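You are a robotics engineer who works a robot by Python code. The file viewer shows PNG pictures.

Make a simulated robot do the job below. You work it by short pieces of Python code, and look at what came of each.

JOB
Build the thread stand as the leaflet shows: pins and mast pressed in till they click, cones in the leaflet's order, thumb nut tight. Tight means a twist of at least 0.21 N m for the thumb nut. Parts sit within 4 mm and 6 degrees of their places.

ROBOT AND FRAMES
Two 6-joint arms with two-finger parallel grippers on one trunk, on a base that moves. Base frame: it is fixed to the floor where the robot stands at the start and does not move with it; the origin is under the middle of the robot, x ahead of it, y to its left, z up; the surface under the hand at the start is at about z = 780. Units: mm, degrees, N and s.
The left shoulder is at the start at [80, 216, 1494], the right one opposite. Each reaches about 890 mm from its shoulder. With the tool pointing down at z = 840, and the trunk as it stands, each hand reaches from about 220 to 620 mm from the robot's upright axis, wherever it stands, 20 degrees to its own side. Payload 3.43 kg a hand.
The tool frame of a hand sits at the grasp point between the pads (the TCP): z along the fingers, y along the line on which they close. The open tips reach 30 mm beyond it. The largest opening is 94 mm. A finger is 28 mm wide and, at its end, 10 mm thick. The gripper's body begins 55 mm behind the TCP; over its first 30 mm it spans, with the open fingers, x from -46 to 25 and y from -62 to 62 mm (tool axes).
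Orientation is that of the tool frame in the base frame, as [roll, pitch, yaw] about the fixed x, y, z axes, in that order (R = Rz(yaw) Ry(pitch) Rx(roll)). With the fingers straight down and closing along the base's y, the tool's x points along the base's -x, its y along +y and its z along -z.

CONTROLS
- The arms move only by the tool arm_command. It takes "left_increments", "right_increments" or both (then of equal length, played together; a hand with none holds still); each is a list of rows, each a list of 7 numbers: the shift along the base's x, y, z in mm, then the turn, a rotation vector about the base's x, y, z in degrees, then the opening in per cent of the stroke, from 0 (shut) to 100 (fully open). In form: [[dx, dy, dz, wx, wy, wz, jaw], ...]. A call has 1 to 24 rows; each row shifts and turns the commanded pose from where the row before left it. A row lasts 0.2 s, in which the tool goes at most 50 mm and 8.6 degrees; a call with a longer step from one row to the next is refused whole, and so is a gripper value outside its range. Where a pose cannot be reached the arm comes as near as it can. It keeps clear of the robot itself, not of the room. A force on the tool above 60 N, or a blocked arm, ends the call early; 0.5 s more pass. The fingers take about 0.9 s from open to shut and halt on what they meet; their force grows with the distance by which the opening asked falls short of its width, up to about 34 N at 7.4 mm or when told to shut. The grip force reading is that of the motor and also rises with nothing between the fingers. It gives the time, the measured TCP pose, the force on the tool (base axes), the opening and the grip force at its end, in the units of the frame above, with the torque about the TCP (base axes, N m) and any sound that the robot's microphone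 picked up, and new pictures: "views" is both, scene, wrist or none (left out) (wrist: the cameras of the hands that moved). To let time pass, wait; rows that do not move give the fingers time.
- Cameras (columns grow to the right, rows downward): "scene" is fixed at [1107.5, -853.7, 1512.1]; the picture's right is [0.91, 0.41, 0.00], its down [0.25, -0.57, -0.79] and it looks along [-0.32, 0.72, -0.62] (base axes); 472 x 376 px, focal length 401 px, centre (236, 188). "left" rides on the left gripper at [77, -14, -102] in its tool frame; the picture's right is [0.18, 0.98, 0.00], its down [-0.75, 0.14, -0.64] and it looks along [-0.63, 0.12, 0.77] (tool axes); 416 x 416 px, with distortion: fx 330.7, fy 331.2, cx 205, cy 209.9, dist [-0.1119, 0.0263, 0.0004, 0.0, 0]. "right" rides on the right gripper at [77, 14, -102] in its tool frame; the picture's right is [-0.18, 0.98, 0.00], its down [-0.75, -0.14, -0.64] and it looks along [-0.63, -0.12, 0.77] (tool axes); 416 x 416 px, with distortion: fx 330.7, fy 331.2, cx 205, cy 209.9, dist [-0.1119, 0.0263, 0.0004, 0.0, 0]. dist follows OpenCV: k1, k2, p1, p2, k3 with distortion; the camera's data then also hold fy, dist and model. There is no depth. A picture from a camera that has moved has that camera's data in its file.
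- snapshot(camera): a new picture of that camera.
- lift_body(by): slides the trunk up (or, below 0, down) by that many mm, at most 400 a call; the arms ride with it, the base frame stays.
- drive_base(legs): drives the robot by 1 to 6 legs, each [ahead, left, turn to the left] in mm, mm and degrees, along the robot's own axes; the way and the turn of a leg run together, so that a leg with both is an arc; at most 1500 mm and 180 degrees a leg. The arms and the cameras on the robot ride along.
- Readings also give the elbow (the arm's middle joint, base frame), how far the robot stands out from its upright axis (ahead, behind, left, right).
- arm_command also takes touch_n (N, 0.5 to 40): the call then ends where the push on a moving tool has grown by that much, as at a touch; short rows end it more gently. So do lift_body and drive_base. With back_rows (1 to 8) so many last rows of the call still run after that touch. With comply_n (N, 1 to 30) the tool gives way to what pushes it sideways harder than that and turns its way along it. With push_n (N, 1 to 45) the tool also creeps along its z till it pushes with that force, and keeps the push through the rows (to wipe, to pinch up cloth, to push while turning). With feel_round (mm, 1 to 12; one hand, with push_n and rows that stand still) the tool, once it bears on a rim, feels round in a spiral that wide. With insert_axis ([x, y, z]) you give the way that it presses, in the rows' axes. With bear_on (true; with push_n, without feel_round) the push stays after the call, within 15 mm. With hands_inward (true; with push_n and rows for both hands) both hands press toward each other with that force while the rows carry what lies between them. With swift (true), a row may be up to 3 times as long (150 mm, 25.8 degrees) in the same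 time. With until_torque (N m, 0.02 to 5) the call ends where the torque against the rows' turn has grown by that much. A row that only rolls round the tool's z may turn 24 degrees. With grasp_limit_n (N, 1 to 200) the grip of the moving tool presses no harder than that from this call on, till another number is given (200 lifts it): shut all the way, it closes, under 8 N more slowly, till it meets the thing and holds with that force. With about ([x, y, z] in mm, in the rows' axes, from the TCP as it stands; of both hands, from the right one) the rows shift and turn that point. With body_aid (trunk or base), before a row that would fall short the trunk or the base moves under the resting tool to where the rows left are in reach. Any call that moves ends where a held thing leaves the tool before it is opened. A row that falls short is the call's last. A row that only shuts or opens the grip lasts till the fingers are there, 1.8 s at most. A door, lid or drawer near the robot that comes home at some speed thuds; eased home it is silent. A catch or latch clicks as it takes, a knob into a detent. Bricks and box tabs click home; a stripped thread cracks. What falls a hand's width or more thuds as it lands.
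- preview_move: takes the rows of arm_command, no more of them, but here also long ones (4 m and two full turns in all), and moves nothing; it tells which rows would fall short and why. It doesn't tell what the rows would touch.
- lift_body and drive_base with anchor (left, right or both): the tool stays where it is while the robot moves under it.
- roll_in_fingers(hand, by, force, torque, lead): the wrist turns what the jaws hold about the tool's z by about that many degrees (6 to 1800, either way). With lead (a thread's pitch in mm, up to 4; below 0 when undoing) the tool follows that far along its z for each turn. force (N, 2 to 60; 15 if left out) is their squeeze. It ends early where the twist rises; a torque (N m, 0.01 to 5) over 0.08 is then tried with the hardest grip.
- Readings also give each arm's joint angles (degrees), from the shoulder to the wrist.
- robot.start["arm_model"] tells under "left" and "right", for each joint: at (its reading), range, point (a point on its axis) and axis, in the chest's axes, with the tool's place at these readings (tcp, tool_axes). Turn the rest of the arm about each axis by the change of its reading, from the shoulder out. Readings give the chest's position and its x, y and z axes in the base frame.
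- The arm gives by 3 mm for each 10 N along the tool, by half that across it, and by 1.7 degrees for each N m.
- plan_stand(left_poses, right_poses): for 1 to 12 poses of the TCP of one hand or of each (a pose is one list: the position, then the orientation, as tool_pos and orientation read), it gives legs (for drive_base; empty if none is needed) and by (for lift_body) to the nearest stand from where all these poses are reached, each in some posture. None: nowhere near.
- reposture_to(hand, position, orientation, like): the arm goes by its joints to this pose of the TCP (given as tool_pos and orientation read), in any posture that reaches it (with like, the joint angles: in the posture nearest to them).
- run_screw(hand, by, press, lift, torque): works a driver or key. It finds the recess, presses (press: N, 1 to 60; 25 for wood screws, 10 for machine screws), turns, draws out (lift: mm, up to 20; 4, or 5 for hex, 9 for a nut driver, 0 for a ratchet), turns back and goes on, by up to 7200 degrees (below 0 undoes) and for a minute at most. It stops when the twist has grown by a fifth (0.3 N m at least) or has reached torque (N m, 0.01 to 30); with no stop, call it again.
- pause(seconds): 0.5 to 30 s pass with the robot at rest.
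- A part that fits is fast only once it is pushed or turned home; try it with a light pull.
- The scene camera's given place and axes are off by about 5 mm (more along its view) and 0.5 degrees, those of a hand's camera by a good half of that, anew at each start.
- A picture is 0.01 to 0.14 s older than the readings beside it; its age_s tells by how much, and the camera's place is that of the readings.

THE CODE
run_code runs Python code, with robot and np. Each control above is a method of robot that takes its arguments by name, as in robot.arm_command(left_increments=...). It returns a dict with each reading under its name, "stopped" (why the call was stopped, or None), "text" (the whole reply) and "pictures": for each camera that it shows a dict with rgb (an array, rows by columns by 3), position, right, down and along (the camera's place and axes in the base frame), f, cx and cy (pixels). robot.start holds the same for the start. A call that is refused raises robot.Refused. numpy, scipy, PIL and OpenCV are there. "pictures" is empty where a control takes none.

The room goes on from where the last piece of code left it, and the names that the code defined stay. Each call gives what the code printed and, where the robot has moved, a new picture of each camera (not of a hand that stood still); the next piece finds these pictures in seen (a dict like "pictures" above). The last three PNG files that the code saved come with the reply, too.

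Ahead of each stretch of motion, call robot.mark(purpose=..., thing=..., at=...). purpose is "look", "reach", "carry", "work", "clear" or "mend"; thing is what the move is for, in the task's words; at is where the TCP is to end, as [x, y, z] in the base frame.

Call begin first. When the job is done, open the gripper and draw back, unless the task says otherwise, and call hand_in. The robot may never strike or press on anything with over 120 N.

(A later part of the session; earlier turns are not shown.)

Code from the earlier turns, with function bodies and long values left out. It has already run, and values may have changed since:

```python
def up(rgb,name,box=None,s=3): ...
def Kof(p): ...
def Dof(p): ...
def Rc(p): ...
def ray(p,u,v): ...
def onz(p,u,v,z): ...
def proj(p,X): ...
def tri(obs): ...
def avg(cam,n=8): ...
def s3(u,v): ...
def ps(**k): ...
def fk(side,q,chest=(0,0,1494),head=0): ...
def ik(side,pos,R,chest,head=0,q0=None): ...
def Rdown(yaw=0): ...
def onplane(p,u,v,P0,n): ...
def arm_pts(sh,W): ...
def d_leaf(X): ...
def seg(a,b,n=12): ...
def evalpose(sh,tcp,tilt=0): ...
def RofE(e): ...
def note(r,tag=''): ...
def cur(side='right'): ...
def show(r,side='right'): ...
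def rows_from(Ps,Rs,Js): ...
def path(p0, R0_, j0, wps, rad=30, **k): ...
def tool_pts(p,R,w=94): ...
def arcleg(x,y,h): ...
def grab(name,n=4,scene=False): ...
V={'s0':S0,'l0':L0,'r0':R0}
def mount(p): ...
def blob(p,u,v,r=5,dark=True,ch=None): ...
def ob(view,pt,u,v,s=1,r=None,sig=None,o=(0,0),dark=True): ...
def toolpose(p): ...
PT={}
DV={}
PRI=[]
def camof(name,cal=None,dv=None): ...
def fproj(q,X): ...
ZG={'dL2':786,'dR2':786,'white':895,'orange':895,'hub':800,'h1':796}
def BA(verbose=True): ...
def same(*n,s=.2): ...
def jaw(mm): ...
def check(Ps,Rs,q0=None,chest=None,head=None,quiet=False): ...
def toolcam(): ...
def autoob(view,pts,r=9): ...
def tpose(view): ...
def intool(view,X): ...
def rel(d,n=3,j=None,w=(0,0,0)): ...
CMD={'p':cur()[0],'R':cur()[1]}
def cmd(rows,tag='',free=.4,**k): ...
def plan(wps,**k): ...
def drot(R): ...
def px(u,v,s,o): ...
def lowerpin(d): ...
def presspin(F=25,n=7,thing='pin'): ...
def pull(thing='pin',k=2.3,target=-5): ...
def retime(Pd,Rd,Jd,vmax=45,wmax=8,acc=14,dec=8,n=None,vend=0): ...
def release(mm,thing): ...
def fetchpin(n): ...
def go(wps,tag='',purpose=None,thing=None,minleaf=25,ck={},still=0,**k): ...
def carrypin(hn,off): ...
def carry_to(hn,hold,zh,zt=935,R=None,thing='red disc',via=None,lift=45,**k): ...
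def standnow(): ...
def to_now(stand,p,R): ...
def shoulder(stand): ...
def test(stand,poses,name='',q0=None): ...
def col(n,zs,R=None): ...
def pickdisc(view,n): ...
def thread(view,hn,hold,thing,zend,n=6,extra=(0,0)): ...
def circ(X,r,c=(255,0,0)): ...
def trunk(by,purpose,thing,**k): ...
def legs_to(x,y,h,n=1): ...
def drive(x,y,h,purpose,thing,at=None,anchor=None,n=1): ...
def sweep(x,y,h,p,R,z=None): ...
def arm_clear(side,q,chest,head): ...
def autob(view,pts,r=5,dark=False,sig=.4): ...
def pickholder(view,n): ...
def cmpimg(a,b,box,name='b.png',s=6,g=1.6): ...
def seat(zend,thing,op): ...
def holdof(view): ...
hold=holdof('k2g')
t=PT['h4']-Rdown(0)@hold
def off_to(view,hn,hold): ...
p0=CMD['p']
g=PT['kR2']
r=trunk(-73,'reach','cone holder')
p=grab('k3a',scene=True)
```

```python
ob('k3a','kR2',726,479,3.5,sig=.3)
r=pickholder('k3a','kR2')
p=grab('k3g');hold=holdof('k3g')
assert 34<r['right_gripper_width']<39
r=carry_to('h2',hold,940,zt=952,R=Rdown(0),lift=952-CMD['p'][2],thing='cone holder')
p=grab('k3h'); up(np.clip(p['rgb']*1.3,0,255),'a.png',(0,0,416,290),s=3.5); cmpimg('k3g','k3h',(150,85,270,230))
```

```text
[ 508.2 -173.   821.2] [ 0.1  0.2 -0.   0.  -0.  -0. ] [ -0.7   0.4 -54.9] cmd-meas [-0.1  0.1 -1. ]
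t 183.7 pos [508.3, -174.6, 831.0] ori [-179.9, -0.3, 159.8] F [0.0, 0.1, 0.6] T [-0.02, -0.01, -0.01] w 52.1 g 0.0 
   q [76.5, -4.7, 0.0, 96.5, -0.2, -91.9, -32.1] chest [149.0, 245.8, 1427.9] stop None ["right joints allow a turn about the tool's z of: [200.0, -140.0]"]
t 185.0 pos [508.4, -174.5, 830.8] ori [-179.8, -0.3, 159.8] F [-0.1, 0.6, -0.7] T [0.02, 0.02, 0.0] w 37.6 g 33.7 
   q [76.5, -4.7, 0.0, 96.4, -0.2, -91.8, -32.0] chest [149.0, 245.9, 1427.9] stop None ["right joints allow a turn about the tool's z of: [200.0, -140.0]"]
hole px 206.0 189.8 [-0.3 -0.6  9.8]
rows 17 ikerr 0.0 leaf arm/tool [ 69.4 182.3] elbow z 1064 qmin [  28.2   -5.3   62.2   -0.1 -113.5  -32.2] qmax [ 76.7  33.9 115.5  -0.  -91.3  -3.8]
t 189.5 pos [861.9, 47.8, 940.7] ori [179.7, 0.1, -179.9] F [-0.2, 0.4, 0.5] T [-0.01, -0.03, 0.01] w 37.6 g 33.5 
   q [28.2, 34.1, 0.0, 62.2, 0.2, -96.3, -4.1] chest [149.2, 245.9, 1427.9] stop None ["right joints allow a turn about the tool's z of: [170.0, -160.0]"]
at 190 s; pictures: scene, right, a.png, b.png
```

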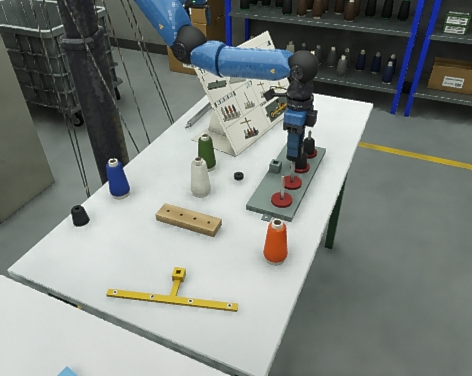

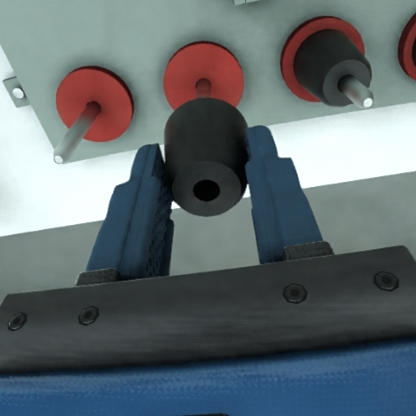

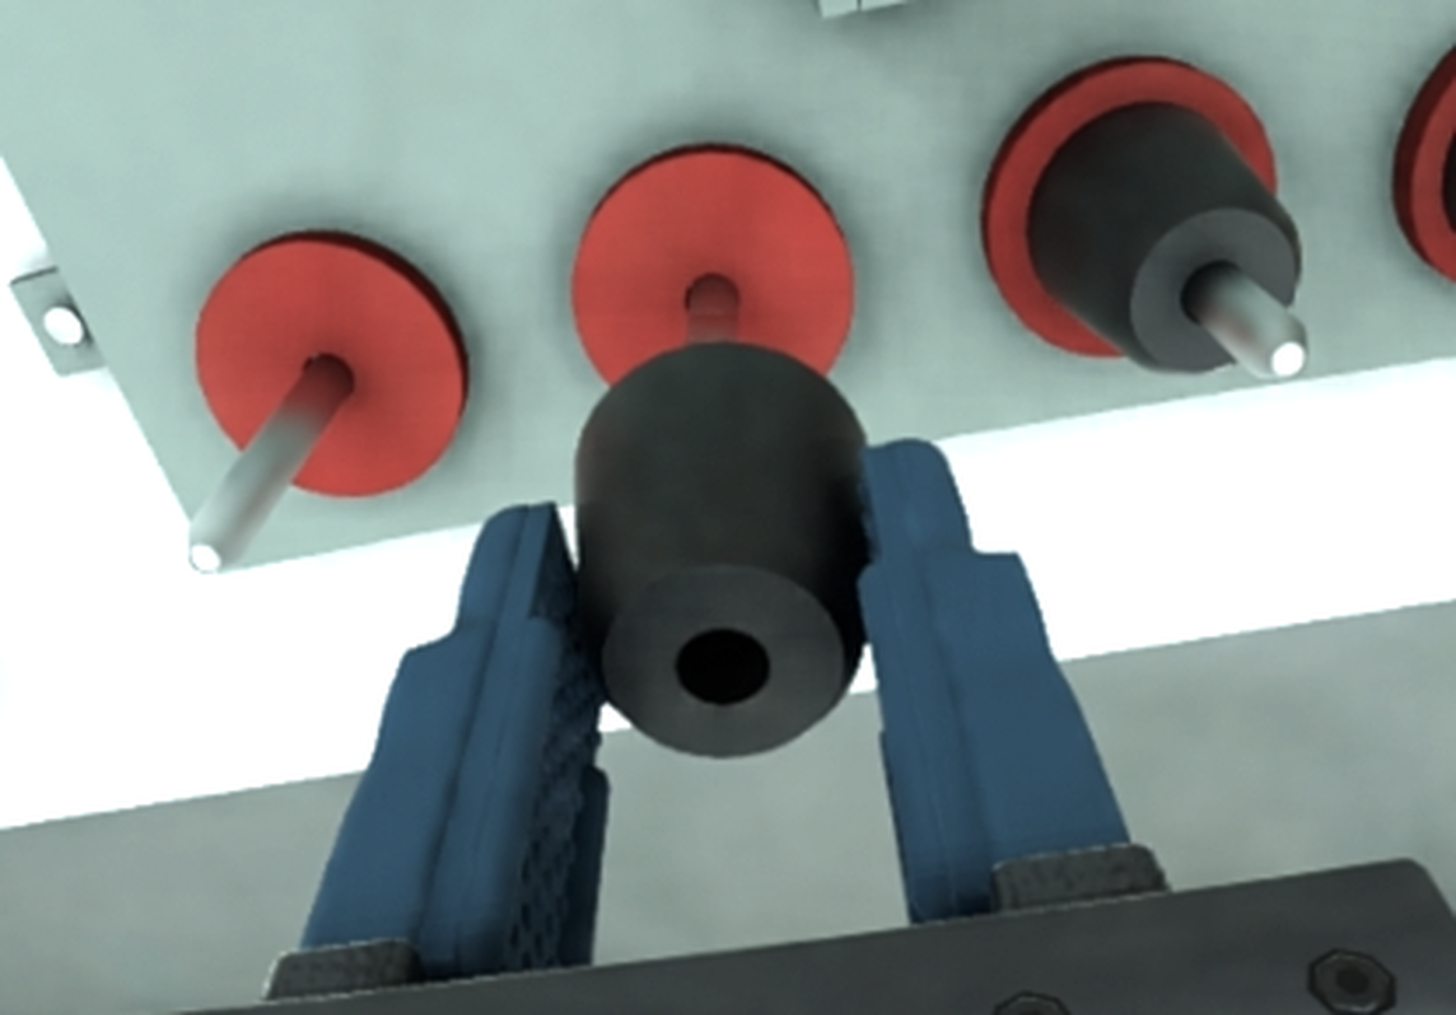

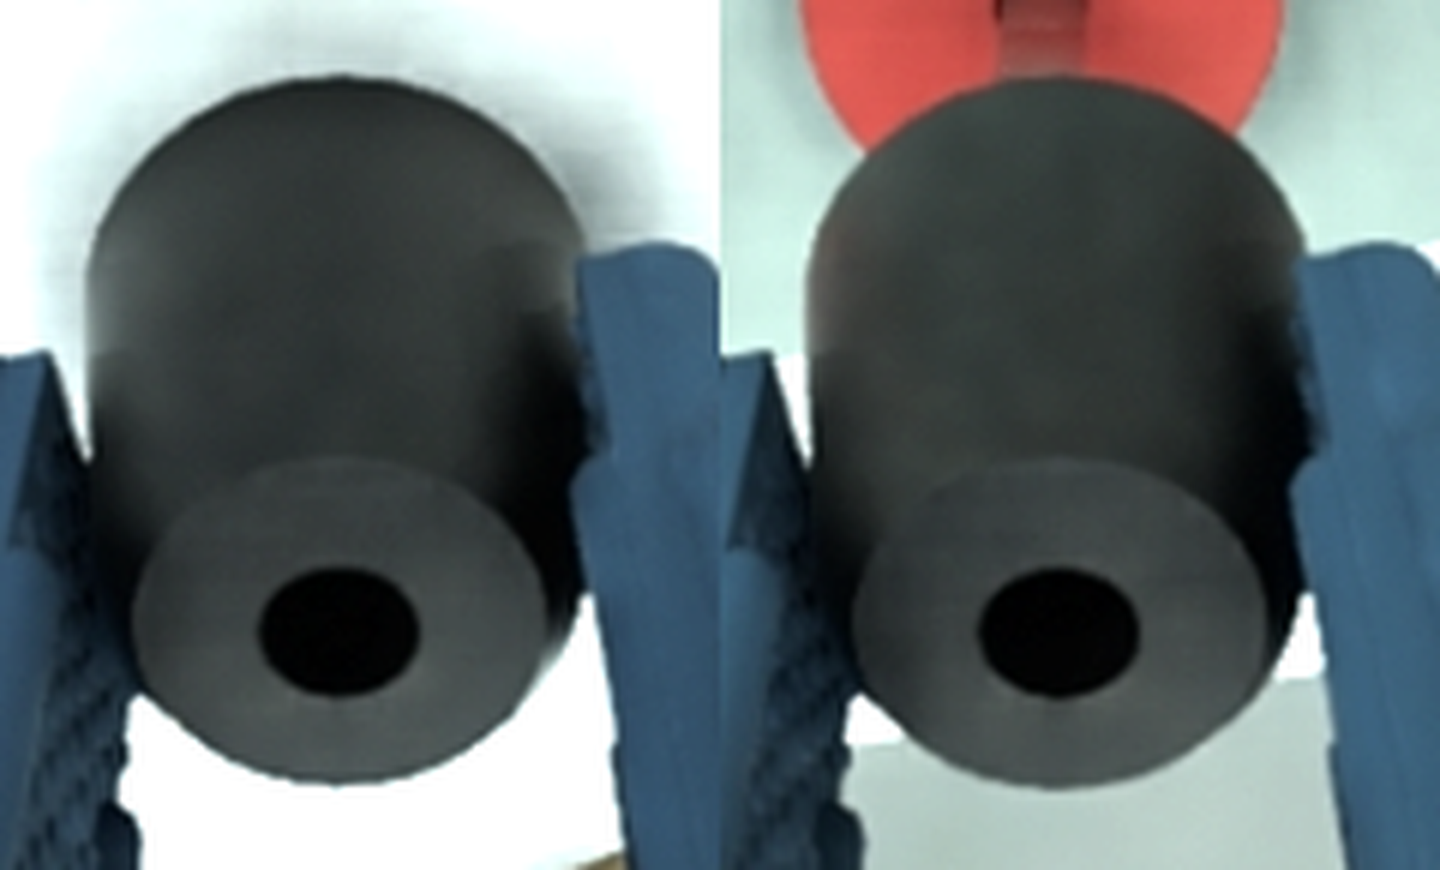

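```python
for n,u,v in [('t1',205,557),('lug',64,325),('so1',822,17)]: ob('k3h',n,u,v,3.5,sig=.6)
ob('k3h','h2d',713,299,3.5,sig=.4);ob('k1h','h2d',339,380,3.5,sig=.7);ZG['h2d']=803.3;PT['h2d']=PT['h2']+[0,0,8];PRI.append(lambda P:(P['h2d']-P['h2']-[0,0,8])/.4)
BA(False);print(np.round(DV['k3h'],2),PT['h2'])
r=thread('k3h','h2',hold,'cone holder',857,n=6,extra=(0,-.7))
if not r['stopped']:
    r=seat(856.5,'cone holder',50)
    if cur()[0][2]<862:
        release(56,'cone holder')
        p0=CMD['p'];g=PT['kR1'];print(g)
        r=go([([p0[0],p0[1],940],None,None,20),([g[0]+60,g[1]+10,940],Rdown(-35),None,30),([g[0],g[1],925],None,None,25),([g[0],g[1],872],None,None)],'over kR1','reach','cone holder',still=1)
        p=grab('k4a',scene=True); up(p['rgb'],'a.png',(0,0,416,290),s=3.5)
```

```text
[ 0.1 -0.8 -0.2 -0.  -0.   0. ] [862.3  45.4 795.2]
off [-0.  -1.2 -6.3] cmd-meas [-0.  -1.1 -0.4]
t 191.5 pos [862.3, 44.3, 909.5] ori [179.7, 0.0, -179.9] F [-0.1, -0.4, 0.4] T [0.01, -0.01, -0.01] w 37.6 g 33.6 
   q [28.4, 34.6, 0.0, 55.8, 0.2, -90.5, -4.3] chest [149.3, 245.9, 1427.9] stop None ["right joints allow a turn about the tool's z of: [170.0, -160.0]"]
t 192.8 pos [861.5, 44.5, 859.8] ori [179.6, 0.0, -179.9] F [0.7, 0.9, -0.1] T [0.0, -0.02, 0.01] w 37.6 g 33.4 
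   q [28.5, 37.1, 0.0, 42.5, 0.3, -79.6, -4.4] chest [149.3, 246.0, 1427.9] stop None ["right joints allow a turn about the tool's z of: [170.0, -160.0]"]
t 194.0 pos [862.2, 45.0, 857.5] ori [179.7, 0.1, -179.9] F [-0.1, -0.6, 0.4] T [-0.02, 0.02, -0.01] w 37.6 g 33.2 
   q [28.4, 37.6, 0.0, 40.9, 0.2, -78.5, -4.3] chest [149.1, 245.9, 1427.9] stop stopped in row 4 (right hand): the force on the tool changed by as much as was asked; the commanded pose now lies on the row's line, as far along as the tool got ["right joints allow a turn about the tool's z of: [170.0, -160.0]", "stopped in row 4 (right hand): the force on the tool changed by as much as was asked; the commanded pose now lies on the row's line, as far along as the tool got"]
t 194.8 pos [862.4, 45.2, 857.1] ori [179.7, 0.0, -179.9] F [-0.3, -1.6, 0.8] T [0.01, 0.01, 0.0] w 55.4 g 0.0 
   q [28.4, 37.6, 0.0, 40.7, 0.2, -78.4, -4.3] chest [149.3, 245.9, 1427.9] stop None ["right joints allow a turn about the tool's z of: [170.0, -160.0]"]
[ 394.9 -314.2  821.3]
rows 21 ikerr 0.0 leaf arm/tool [ 74.6 184.9] elbow z 1072 qmin [  28.3    6.3   41.1   -0.  -109.9  -43. ] qmax [102.4  37.3 103.6   0.1 -78.4  -4. ]
t 199.5 pos [396.4, -316.5, 872.9] ori [-179.8, -0.2, 144.7] F [0.4, -0.1, -0.4] T [-0.01, -0.04, 0.03] w 55.4 g 0.0 
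   q [102.0, 8.5, 0.0, 89.0, -0.3, -97.5, -42.6] chest [149.2, 245.6, 1427.9] stop None ["right joints allow a turn about the tool's z of: [210.0, -130.0]"]
at 200 s; pictures: scene, right, a.png
```

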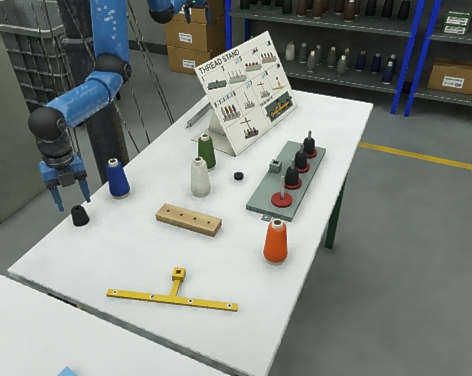

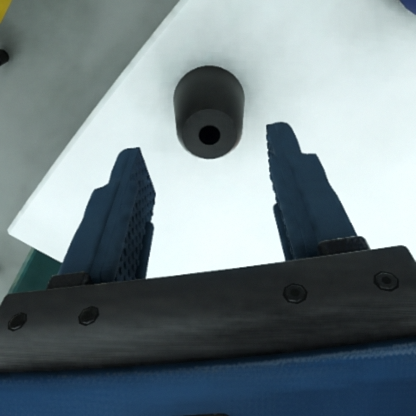

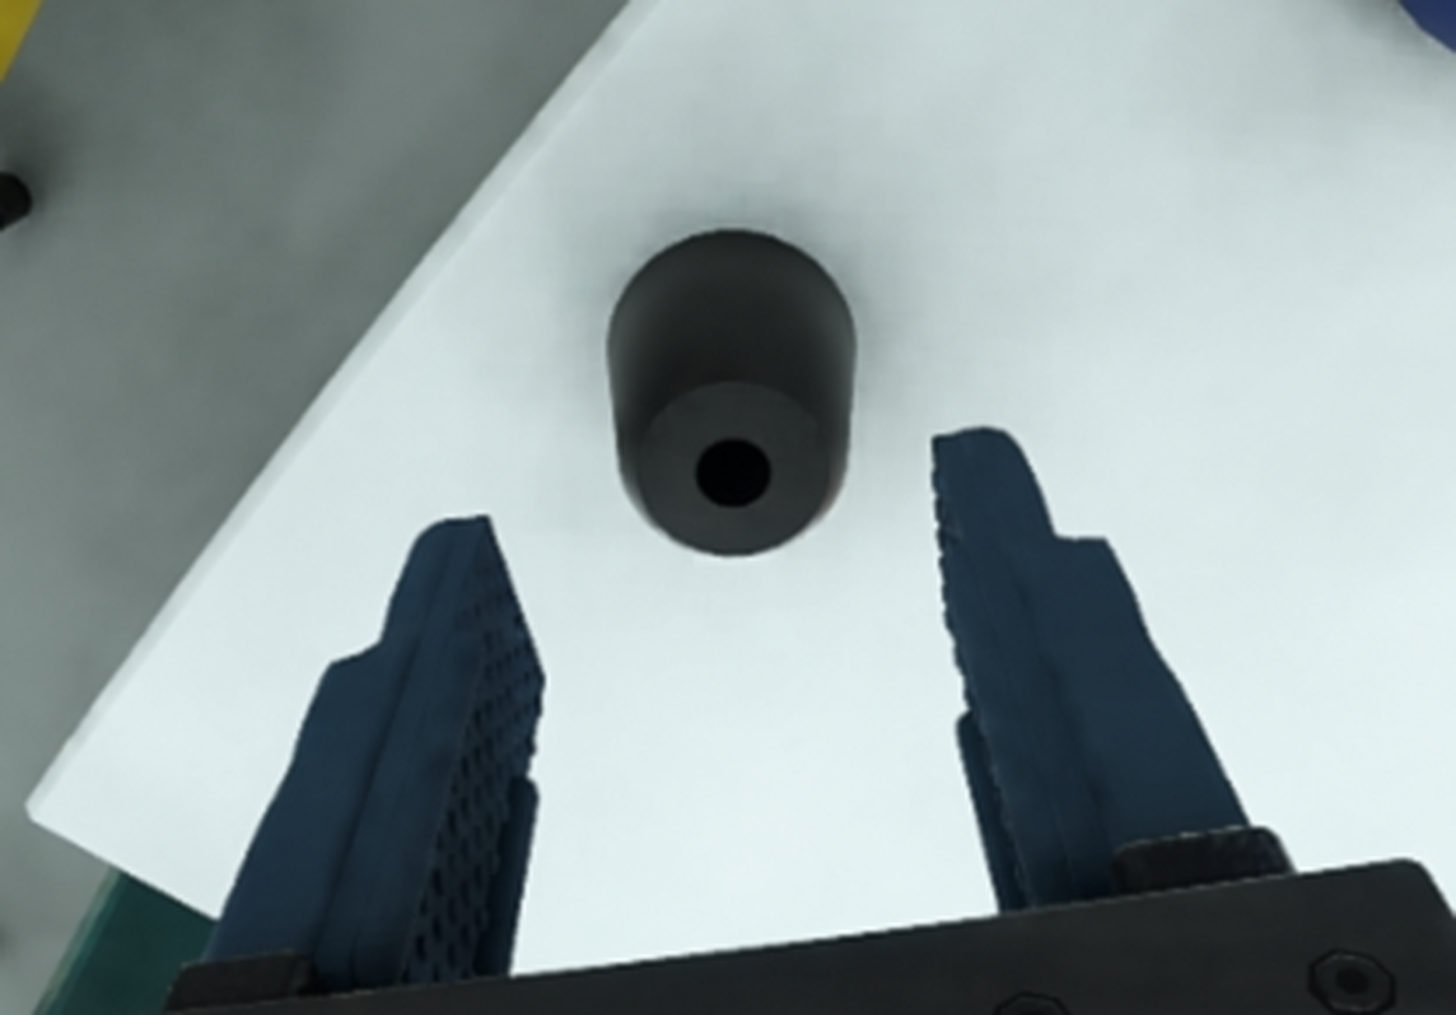

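```python
q=camof('k4a');print('caster',onz(q,*px(25,205,3.5,(0,0)),20),'yellow',onz(q,*px(20,40,3.5,(0,0)),100),onz(q,*px(20,40,3.5,(0,0)),300),'edge',onz(q,*px(640,20,3.5,(0,0)),778),onz(q,*px(35,820,3.5,(0,0)),778))
ob('k4a','kR1',733,472,3.5,sig=.3)
r=pickholder('k4a','kR1')
p=grab('k4g');hold=holdof('k4g')
assert 34<r['right_gripper_width']<39
r=carry_to('h1',hold,940,zt=950,R=Rdown(0),lift=70,thing='cone holder',via=[([560,-218,950],Rdown(-20),None,60)])
p=grab('k4h'); up(np.clip(p['rgb']*1.3,0,255),'a.png',(0,0,416,290),s=3.5); cmpimg('k4g','k4h',(150,85,270,230))
```

```text
caster [  92.1 -821.5   20. ] yellow [  60.8 -670.7  100. ] [ 124.8 -576.4  300. ] edge [ 347.7 -284.9  778. ] [ 350.9 -512.   778. ]
[ 395.1 -313.7  821.3] [ 0.1 -0.2  0.1 -0.  -0.   0. ] [ -1.3   3.  -51.7] cmd-meas [-0.9  1.4 -0.5]
t 201.0 pos [394.7, -314.1, 827.9] ori [-179.8, -0.2, 144.7] F [0.3, -0.4, 0.3] T [-0.03, 0.05, 0.02] w 51.7 g 0.1 
   q [102.0, 8.4, 0.0, 81.0, -0.3, -89.5, -42.6] chest [149.0, 245.8, 1427.9] stop None ["right joints allow a turn about the tool's z of: [210.0, -130.0]"]
t 201.7 pos [394.7, -314.0, 827.6] ori [-179.8, -0.2, 144.7] F [0.6, -0.3, 0.4] T [0.01, 0.02, -0.03] w 37.8 g 24.6 
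   q [102.0, 8.4, 0.0, 81.0, -0.3, -89.4, -42.6] chest [149.0, 245.8, 1427.9] stop None ["right joints allow a turn about the tool's z of: [210.0, -130.0]"]
hole px 205.8 192.5 [ 0.3 -0.3  6.6]
rows 18 ikerr 0.0 leaf arm/tool [101.8 244.2] elbow z 1071 qmin [  36.8    5.5   57.1   -0.1 -111.1  -42.8] qmax [102.3  36.8 104.   -0.  -89.4 -12.4]
t 205.8 pos [861.3, -36.1, 939.8] ori [180.0, -0.1, -179.9] F [-0.2, 0.1, -0.4] T [-0.02, -0.01, 0.0] w 37.7 g 33.7 
   q [36.6, 36.7, 0.0, 57.6, 0.1, -94.4, -12.4] chest [149.2, 245.8, 1427.9] stop None ["right joints allow a turn about the tool's z of: [180.0, -160.0]"]
at 206 s; pictures: scene, right, a.png, b.png
```

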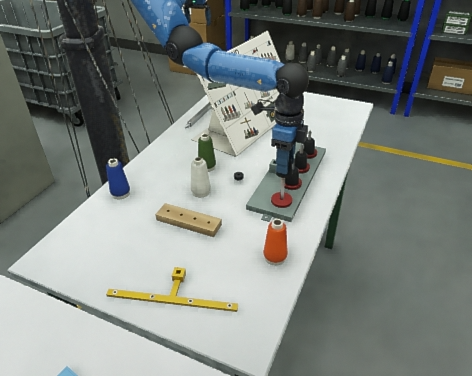

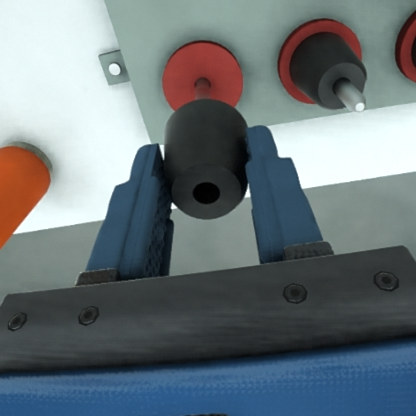

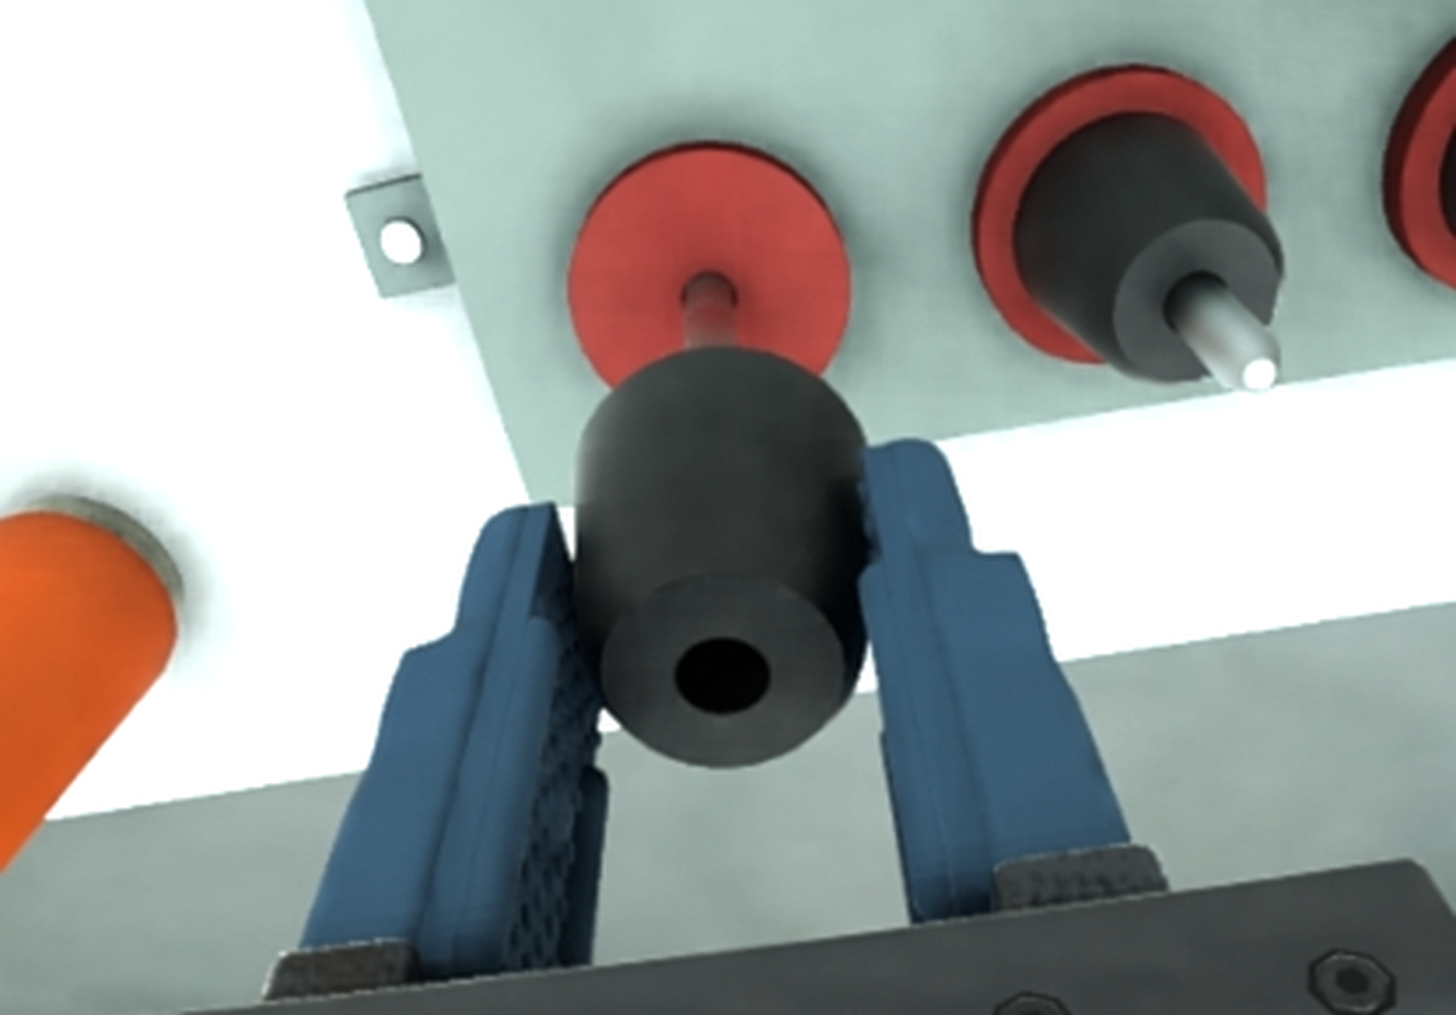

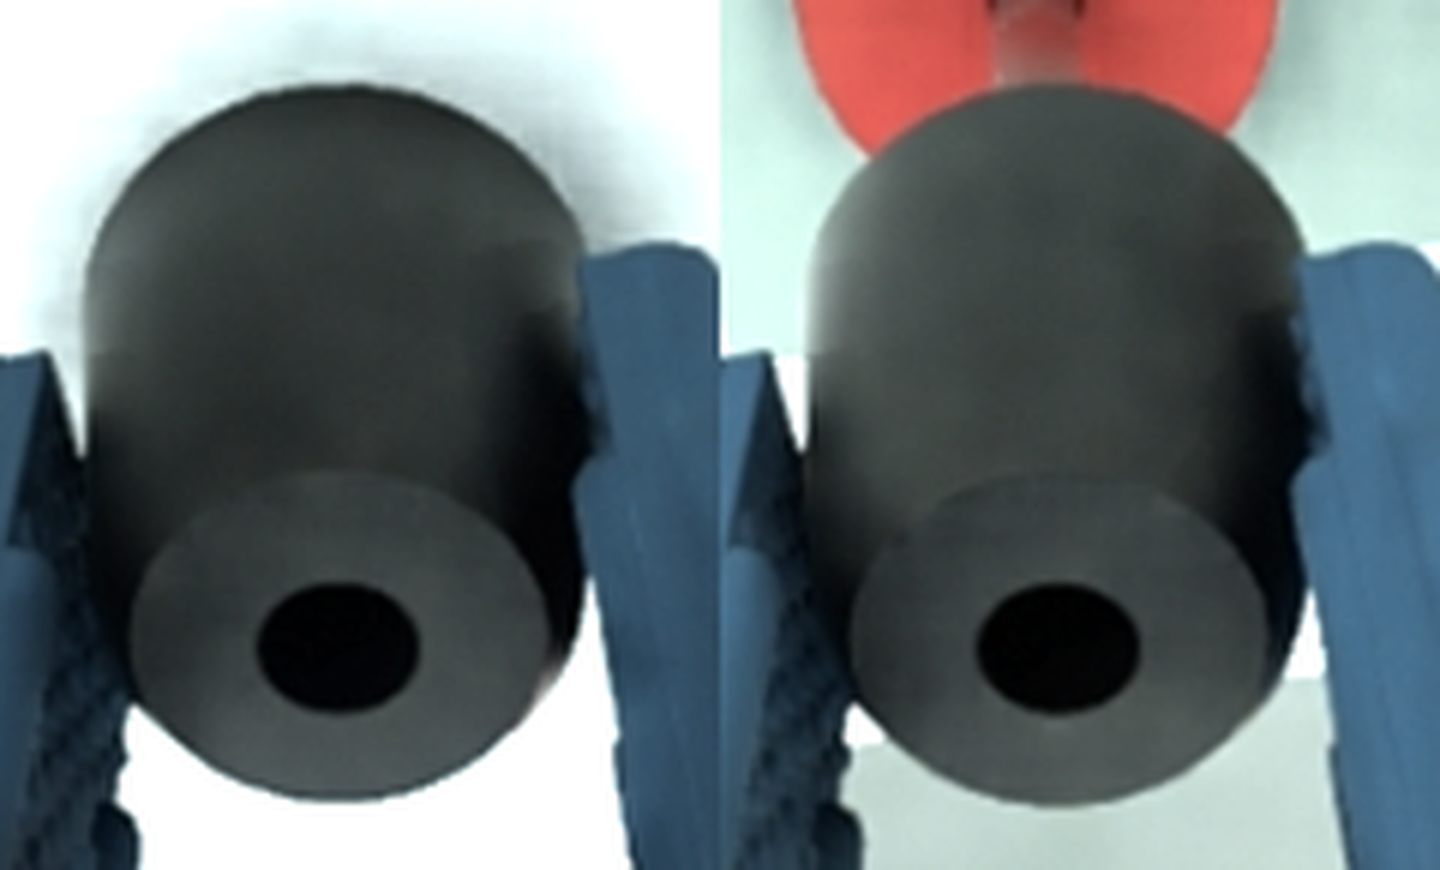

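```python
for n,u,v in [('lug',401,242),('bc4',532,505)]: ob('k4h',n,u,v,3.5,sig=.6)
ob('k4h','h1d',709,297,3.5,sig=.4);ob('k3h','h1d',329,378,3.5,sig=.7);ZG['h1d']=803.3;PT['h1d']=PT['h1']+[0,0,8];PRI.append(lambda P:(P['h1d']-P['h1']-[0,0,8])/.4)
BA(False);print(np.round(DV['k4h'],2),PT['h1'])
r=thread('k4h','h1',hold,'cone holder',855,n=6,extra=(-.7,.6))
if not r['stopped']:
    r=seat(854,'cone holder',50)
    if cur()[0][2]<860:
        release(58,'cone holder')
        p0=CMD['p'];g=PT['white'];print(g)
        r=go([([p0[0],p0[1],942],None,None,20),([g[0],g[1],942],Rdown(0),jaw(62))],'over white','reach','white cone',still=1)
        p=grab('c1a',scene=True); up(p['rgb'],'a.png',(0,0,416,290),s=3.5); up(V['s_c1a']['rgb'],'b.png',(240,120,340,280),s=7)
```

```text
[ 1.7 -0.1  0.6 -0.  -0.   0. ] [863.3 -39.1 795.2]
off [ 0.6 -2.6 -9.3] cmd-meas [ 1.5 -1.7  0.1]
t 207.8 pos [861.7, -39.4, 908.4] ori [180.0, -0.1, -179.9] F [0.7, 0.7, 0.9] T [0.0, 0.02, -0.01] w 37.7 g 33.6 
   q [36.9, 37.4, 0.0, 50.7, 0.1, -88.1, -12.8] chest [149.3, 245.8, 1427.9] stop None ["right joints allow a turn about the tool's z of: [180.0, -160.0]"]
t 209.1 pos [861.1, -38.5, 859.7] ori [180.0, 0.0, -179.9] F [1.3, 0.2, -0.6] T [0.0, -0.04, -0.02] w 37.5 g 33.6 
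   q [36.9, 41.1, 0.0, 34.7, 0.1, -75.7, -12.8] chest [149.4, 245.9, 1427.9] stop None ["right joints allow a turn about the tool's z of: [180.0, -160.0]"]
t 210.3 pos [862.7, -39.0, 856.3] ori [-179.9, -0.1, -179.9] F [0.1, -0.6, 1.0] T [-0.05, -0.03, -0.01] w 37.5 g 33.0 
   q [36.8, 42.2, 0.0, 31.9, 0.0, -74.2, -12.7] chest [149.0, 246.0, 1427.9] stop stopped in row 4 (right hand): the force on the tool changed by as much as was asked; the commanded pose now lies on the row's line, as far along as the tool got ["right joints allow a turn about the tool's z of: [180.0, -160.0]", "stopped in row 4 (right hand): the force on the tool changed by as much as was asked; the commanded pose now lies on the row's line, as far along as the tool got"]
t 211.2 pos [862.7, -38.9, 855.8] ori [-179.9, -0.1, -179.9] F [0.1, 0.1, 0.2] T [0.02, -0.02, 0.0] w 57.8 g 0.0 
   q [36.8, 42.1, 0.0, 31.9, 0.0, -74.1, -12.6] chest [149.3, 245.8, 1427.9] stop None ["right joints allow a turn about the tool's z of: [180.0, -160.0]"]
[629.2 -74.3 891.1]
rows 12 ikerr 0.0 leaf arm/tool [ 84.6 174.9] elbow z 1067 qmin [  36.8    1.3   32.1   -0.  -111.2  -26.2] qmax [ 50.6  42.  109.9  -0.  -74.1 -12.4]
t 214.5 pos [627.7, -75.4, 940.2] ori [180.0, 0.2, -179.9] F [-0.3, -0.1, -0.6] T [0.03, -0.02, 0.0] w 61.5 g 0.1 
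   q [50.9, 1.3, 0.0, 109.8, 0.1, -110.9, -26.8] chest [149.1, 245.8, 1427.9] stop None ["right joints allow a turn about the tool's z of: [190.0, -140.0]"]
at 214 s; pictures: scene, right, a.png, b.png
```

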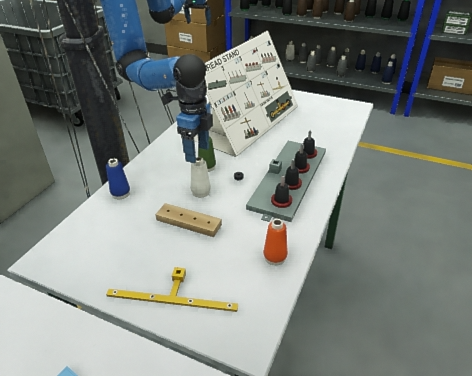

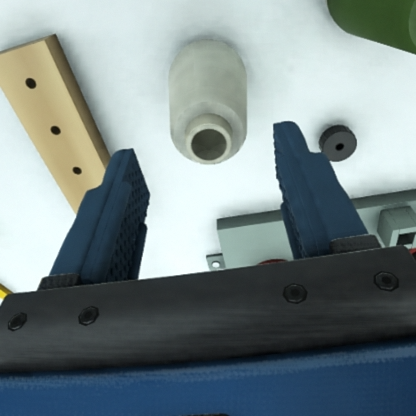

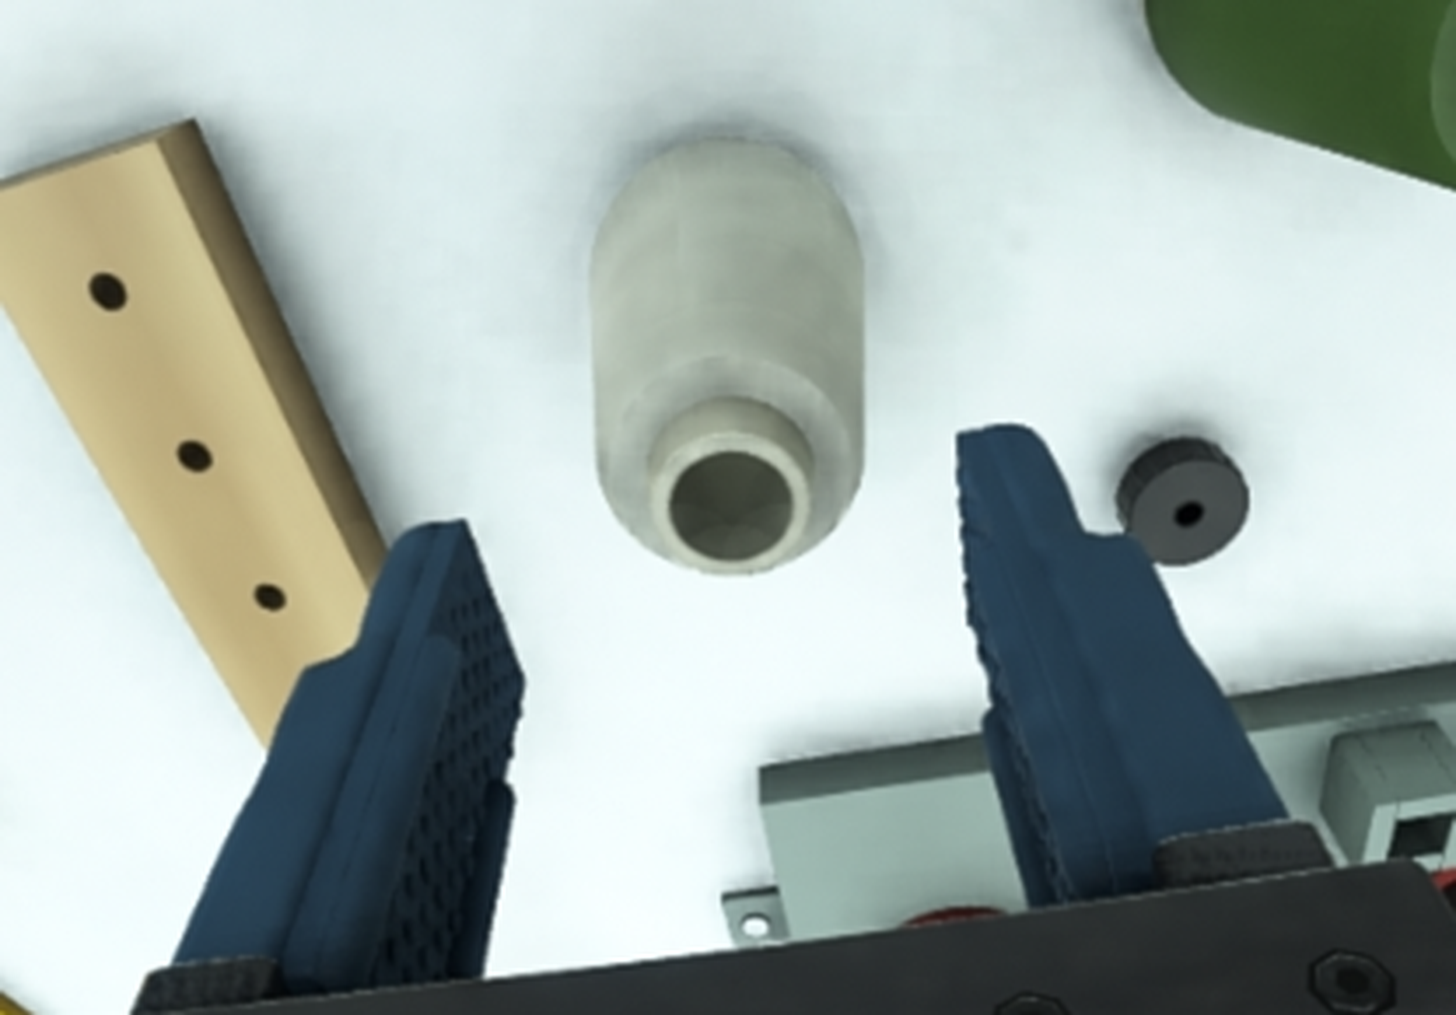

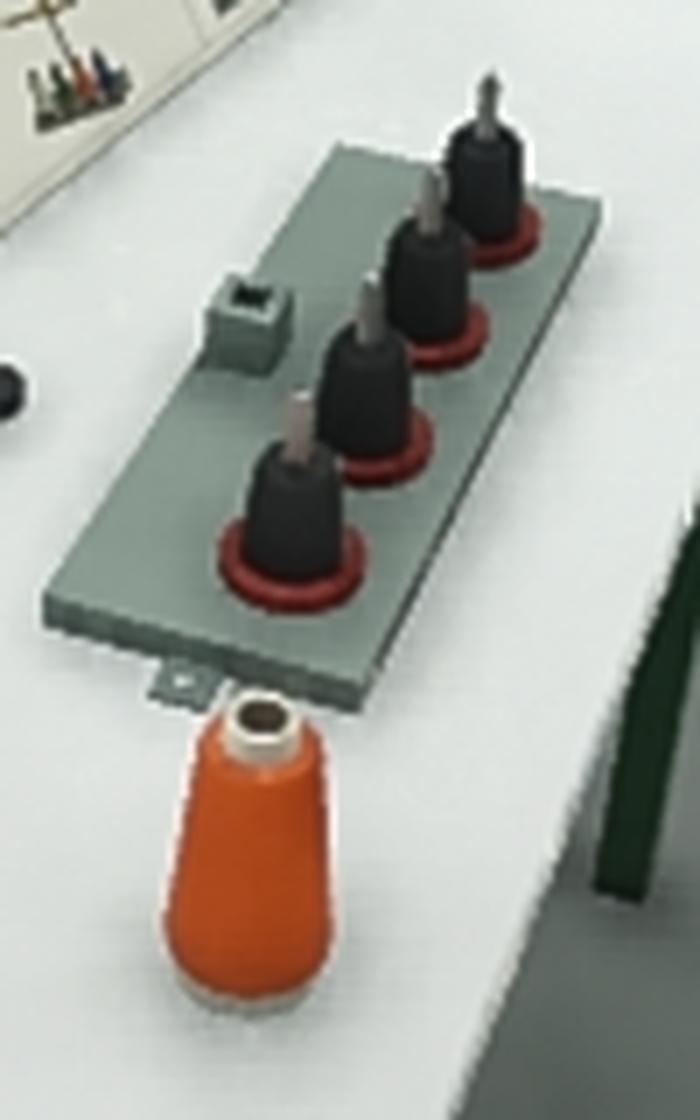

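```python
ob('c1a','white',729,505,3.5,sig=.3);ob('c1a','nut',1188,514,3.5,sig=.4);ob('c1a','bc3',761,804,3.5);ob('c1a','lug',755,925,3.5);ob('c1a','si4',1401,822,3.5);ob('c1a','si3',1447,816,3.5)
def pickcone(view,n):
    BA(False);g=PT[n];t=tpose(view)[0];d=g-t;e=CMD['p']-cur()[0];print(g,np.round(DV[view],2),d,'cmd-meas',e);d=d-.6*e
    robot.mark(purpose='reach',thing=n+' cone',at=[float(g[0]),float(g[1]),887])
    r=cmd(rel([d[0],d[1],d[2]-4],5,j=jaw(60)),'down',free=0)
    r=cmd([[0,0,0,0,0,0,jaw(39)]],'grip '+n,free=0);return r
r=pickcone('c1a','white'); print(PT['nut'])
q=camof('c1a');k=PT['nut'];print('nut dia',[round(float(np.linalg.norm((onz(q,*px(u,v,3.5,(0,0)),k[2])-k)[:2])*2),1) for u,v in [(1249,505),(1180,565),(1125,520),(1195,459)]])
p=grab('c1g'); up(p['rgb'],'a.png',(60,0,360,280),s=4)
```

```text
[629.1 -74.5 891. ] [-0.1  0.2  0.  -0.   0.   0. ] [  1.5   0.7 -49.2] cmd-meas [0.9 0.7 1.1]
t 215.9 pos [630.4, -75.2, 886.3] ori [179.9, 0.0, -179.9] F [0.8, -0.1, 0.9] T [0.0, 0.01, -0.01] w 59.5 g 0.1 
   q [50.7, 0.3, 0.0, 101.2, 0.0, -101.6, -26.5] chest [149.1, 245.8, 1427.9] stop None ["right joints allow a turn about the tool's z of: [190.0, -140.0]"]
t 217.4 pos [630.5, -75.0, 886.0] ori [179.9, 0.0, -179.9] F [0.5, 0.6, 0.6] T [-0.05, -0.02, 0.01] w 45.7 g 33.3 
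   q [50.6, 0.3, 0.0, 101.2, 0.0, -101.5, -26.4] chest [149.0, 245.9, 1427.9] stop None ["right joints allow a turn about the tool's z of: [190.0, -140.0]"]
[703.8  26.4 794.1]
nut dia [30.1, 28.9, 31.0, 30.1]
at 217 s; pictures: scene, right, a.png
```

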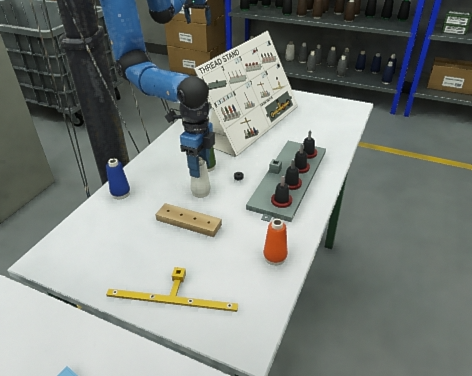

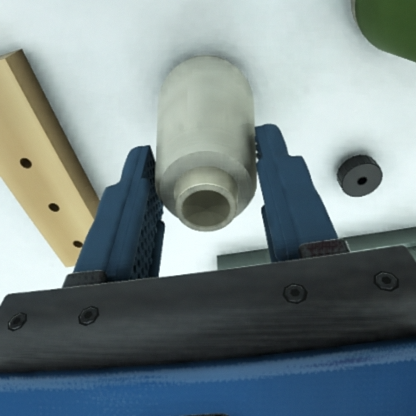

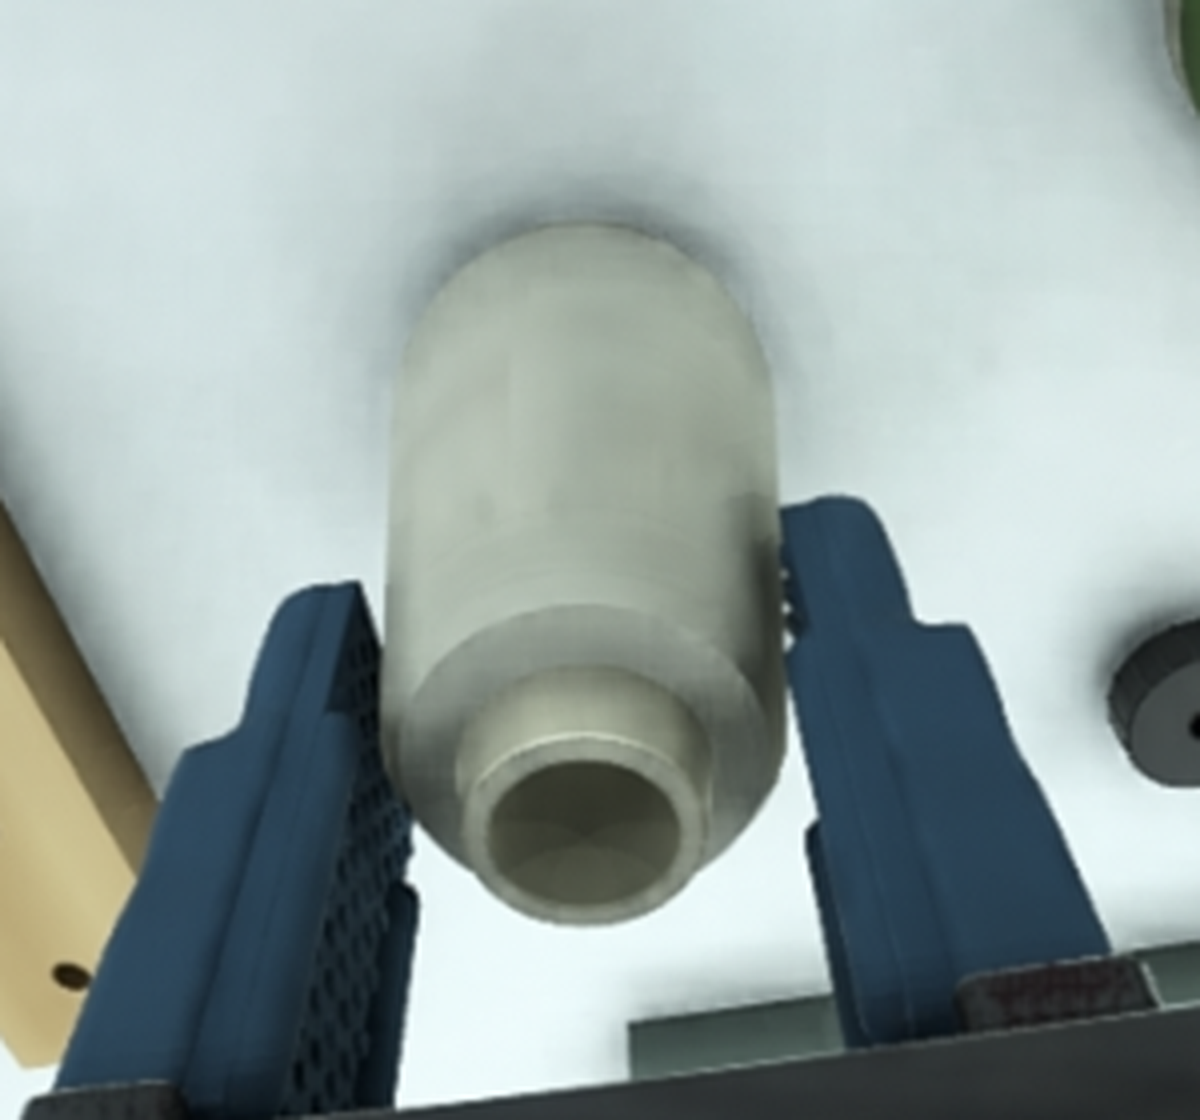

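```python
hold=onz(toolcam(),*px(584,834,4,(60,0)),-5);print(hold);hold[2]=108.5
def carrycone(hn,thing,via,R=None,**k):
    R=Rdown(0) if R is None else R;t=PT[hn]-R@hold
    return go(via+[([t[0],t[1],1002],R,None,12),([t[0],t[1],985],None,None)],'hover '+hn,'carry',thing,still=1,**k)
p0=CMD['p']
r=carrycone('h1','white cone',[([p0[0],p0[1],935],None,None,35),([795,-50,1002],None,None,30)])
p=grab('c1h'); up(np.clip(p['rgb']*1.2,0,255),'a.png',(0,0,416,290),s=3.5); cmpimg('c1g','c1h',(145,45,270,240),g=1.2,s=5)
```

```text
[ 1.6 -0.  -5. ]
rows 11 ikerr 0.0 leaf arm/tool [ 86.3 162.1] elbow z 1066 qmin [  36.8   -0.1   64.3   -0.  -113.1  -26.2] qmax [  50.6   37.4  106.4    0.  -101.4  -12.4]
t 219.9 pos [864.2, -39.7, 986.2] ori [179.9, 0.0, -179.9] F [-0.1, 0.1, -0.5] T [0.0, 0.02, 0.01] w 45.7 g 33.2 
   q [36.8, 37.6, 0.0, 64.1, 0.0, -101.8, -12.7] chest [149.2, 245.6, 1427.9] stop None ["right joints allow a turn about the tool's z of: [180.0, -160.0]"]
at 220 s; pictures: scene, right, a.png, b.png
```

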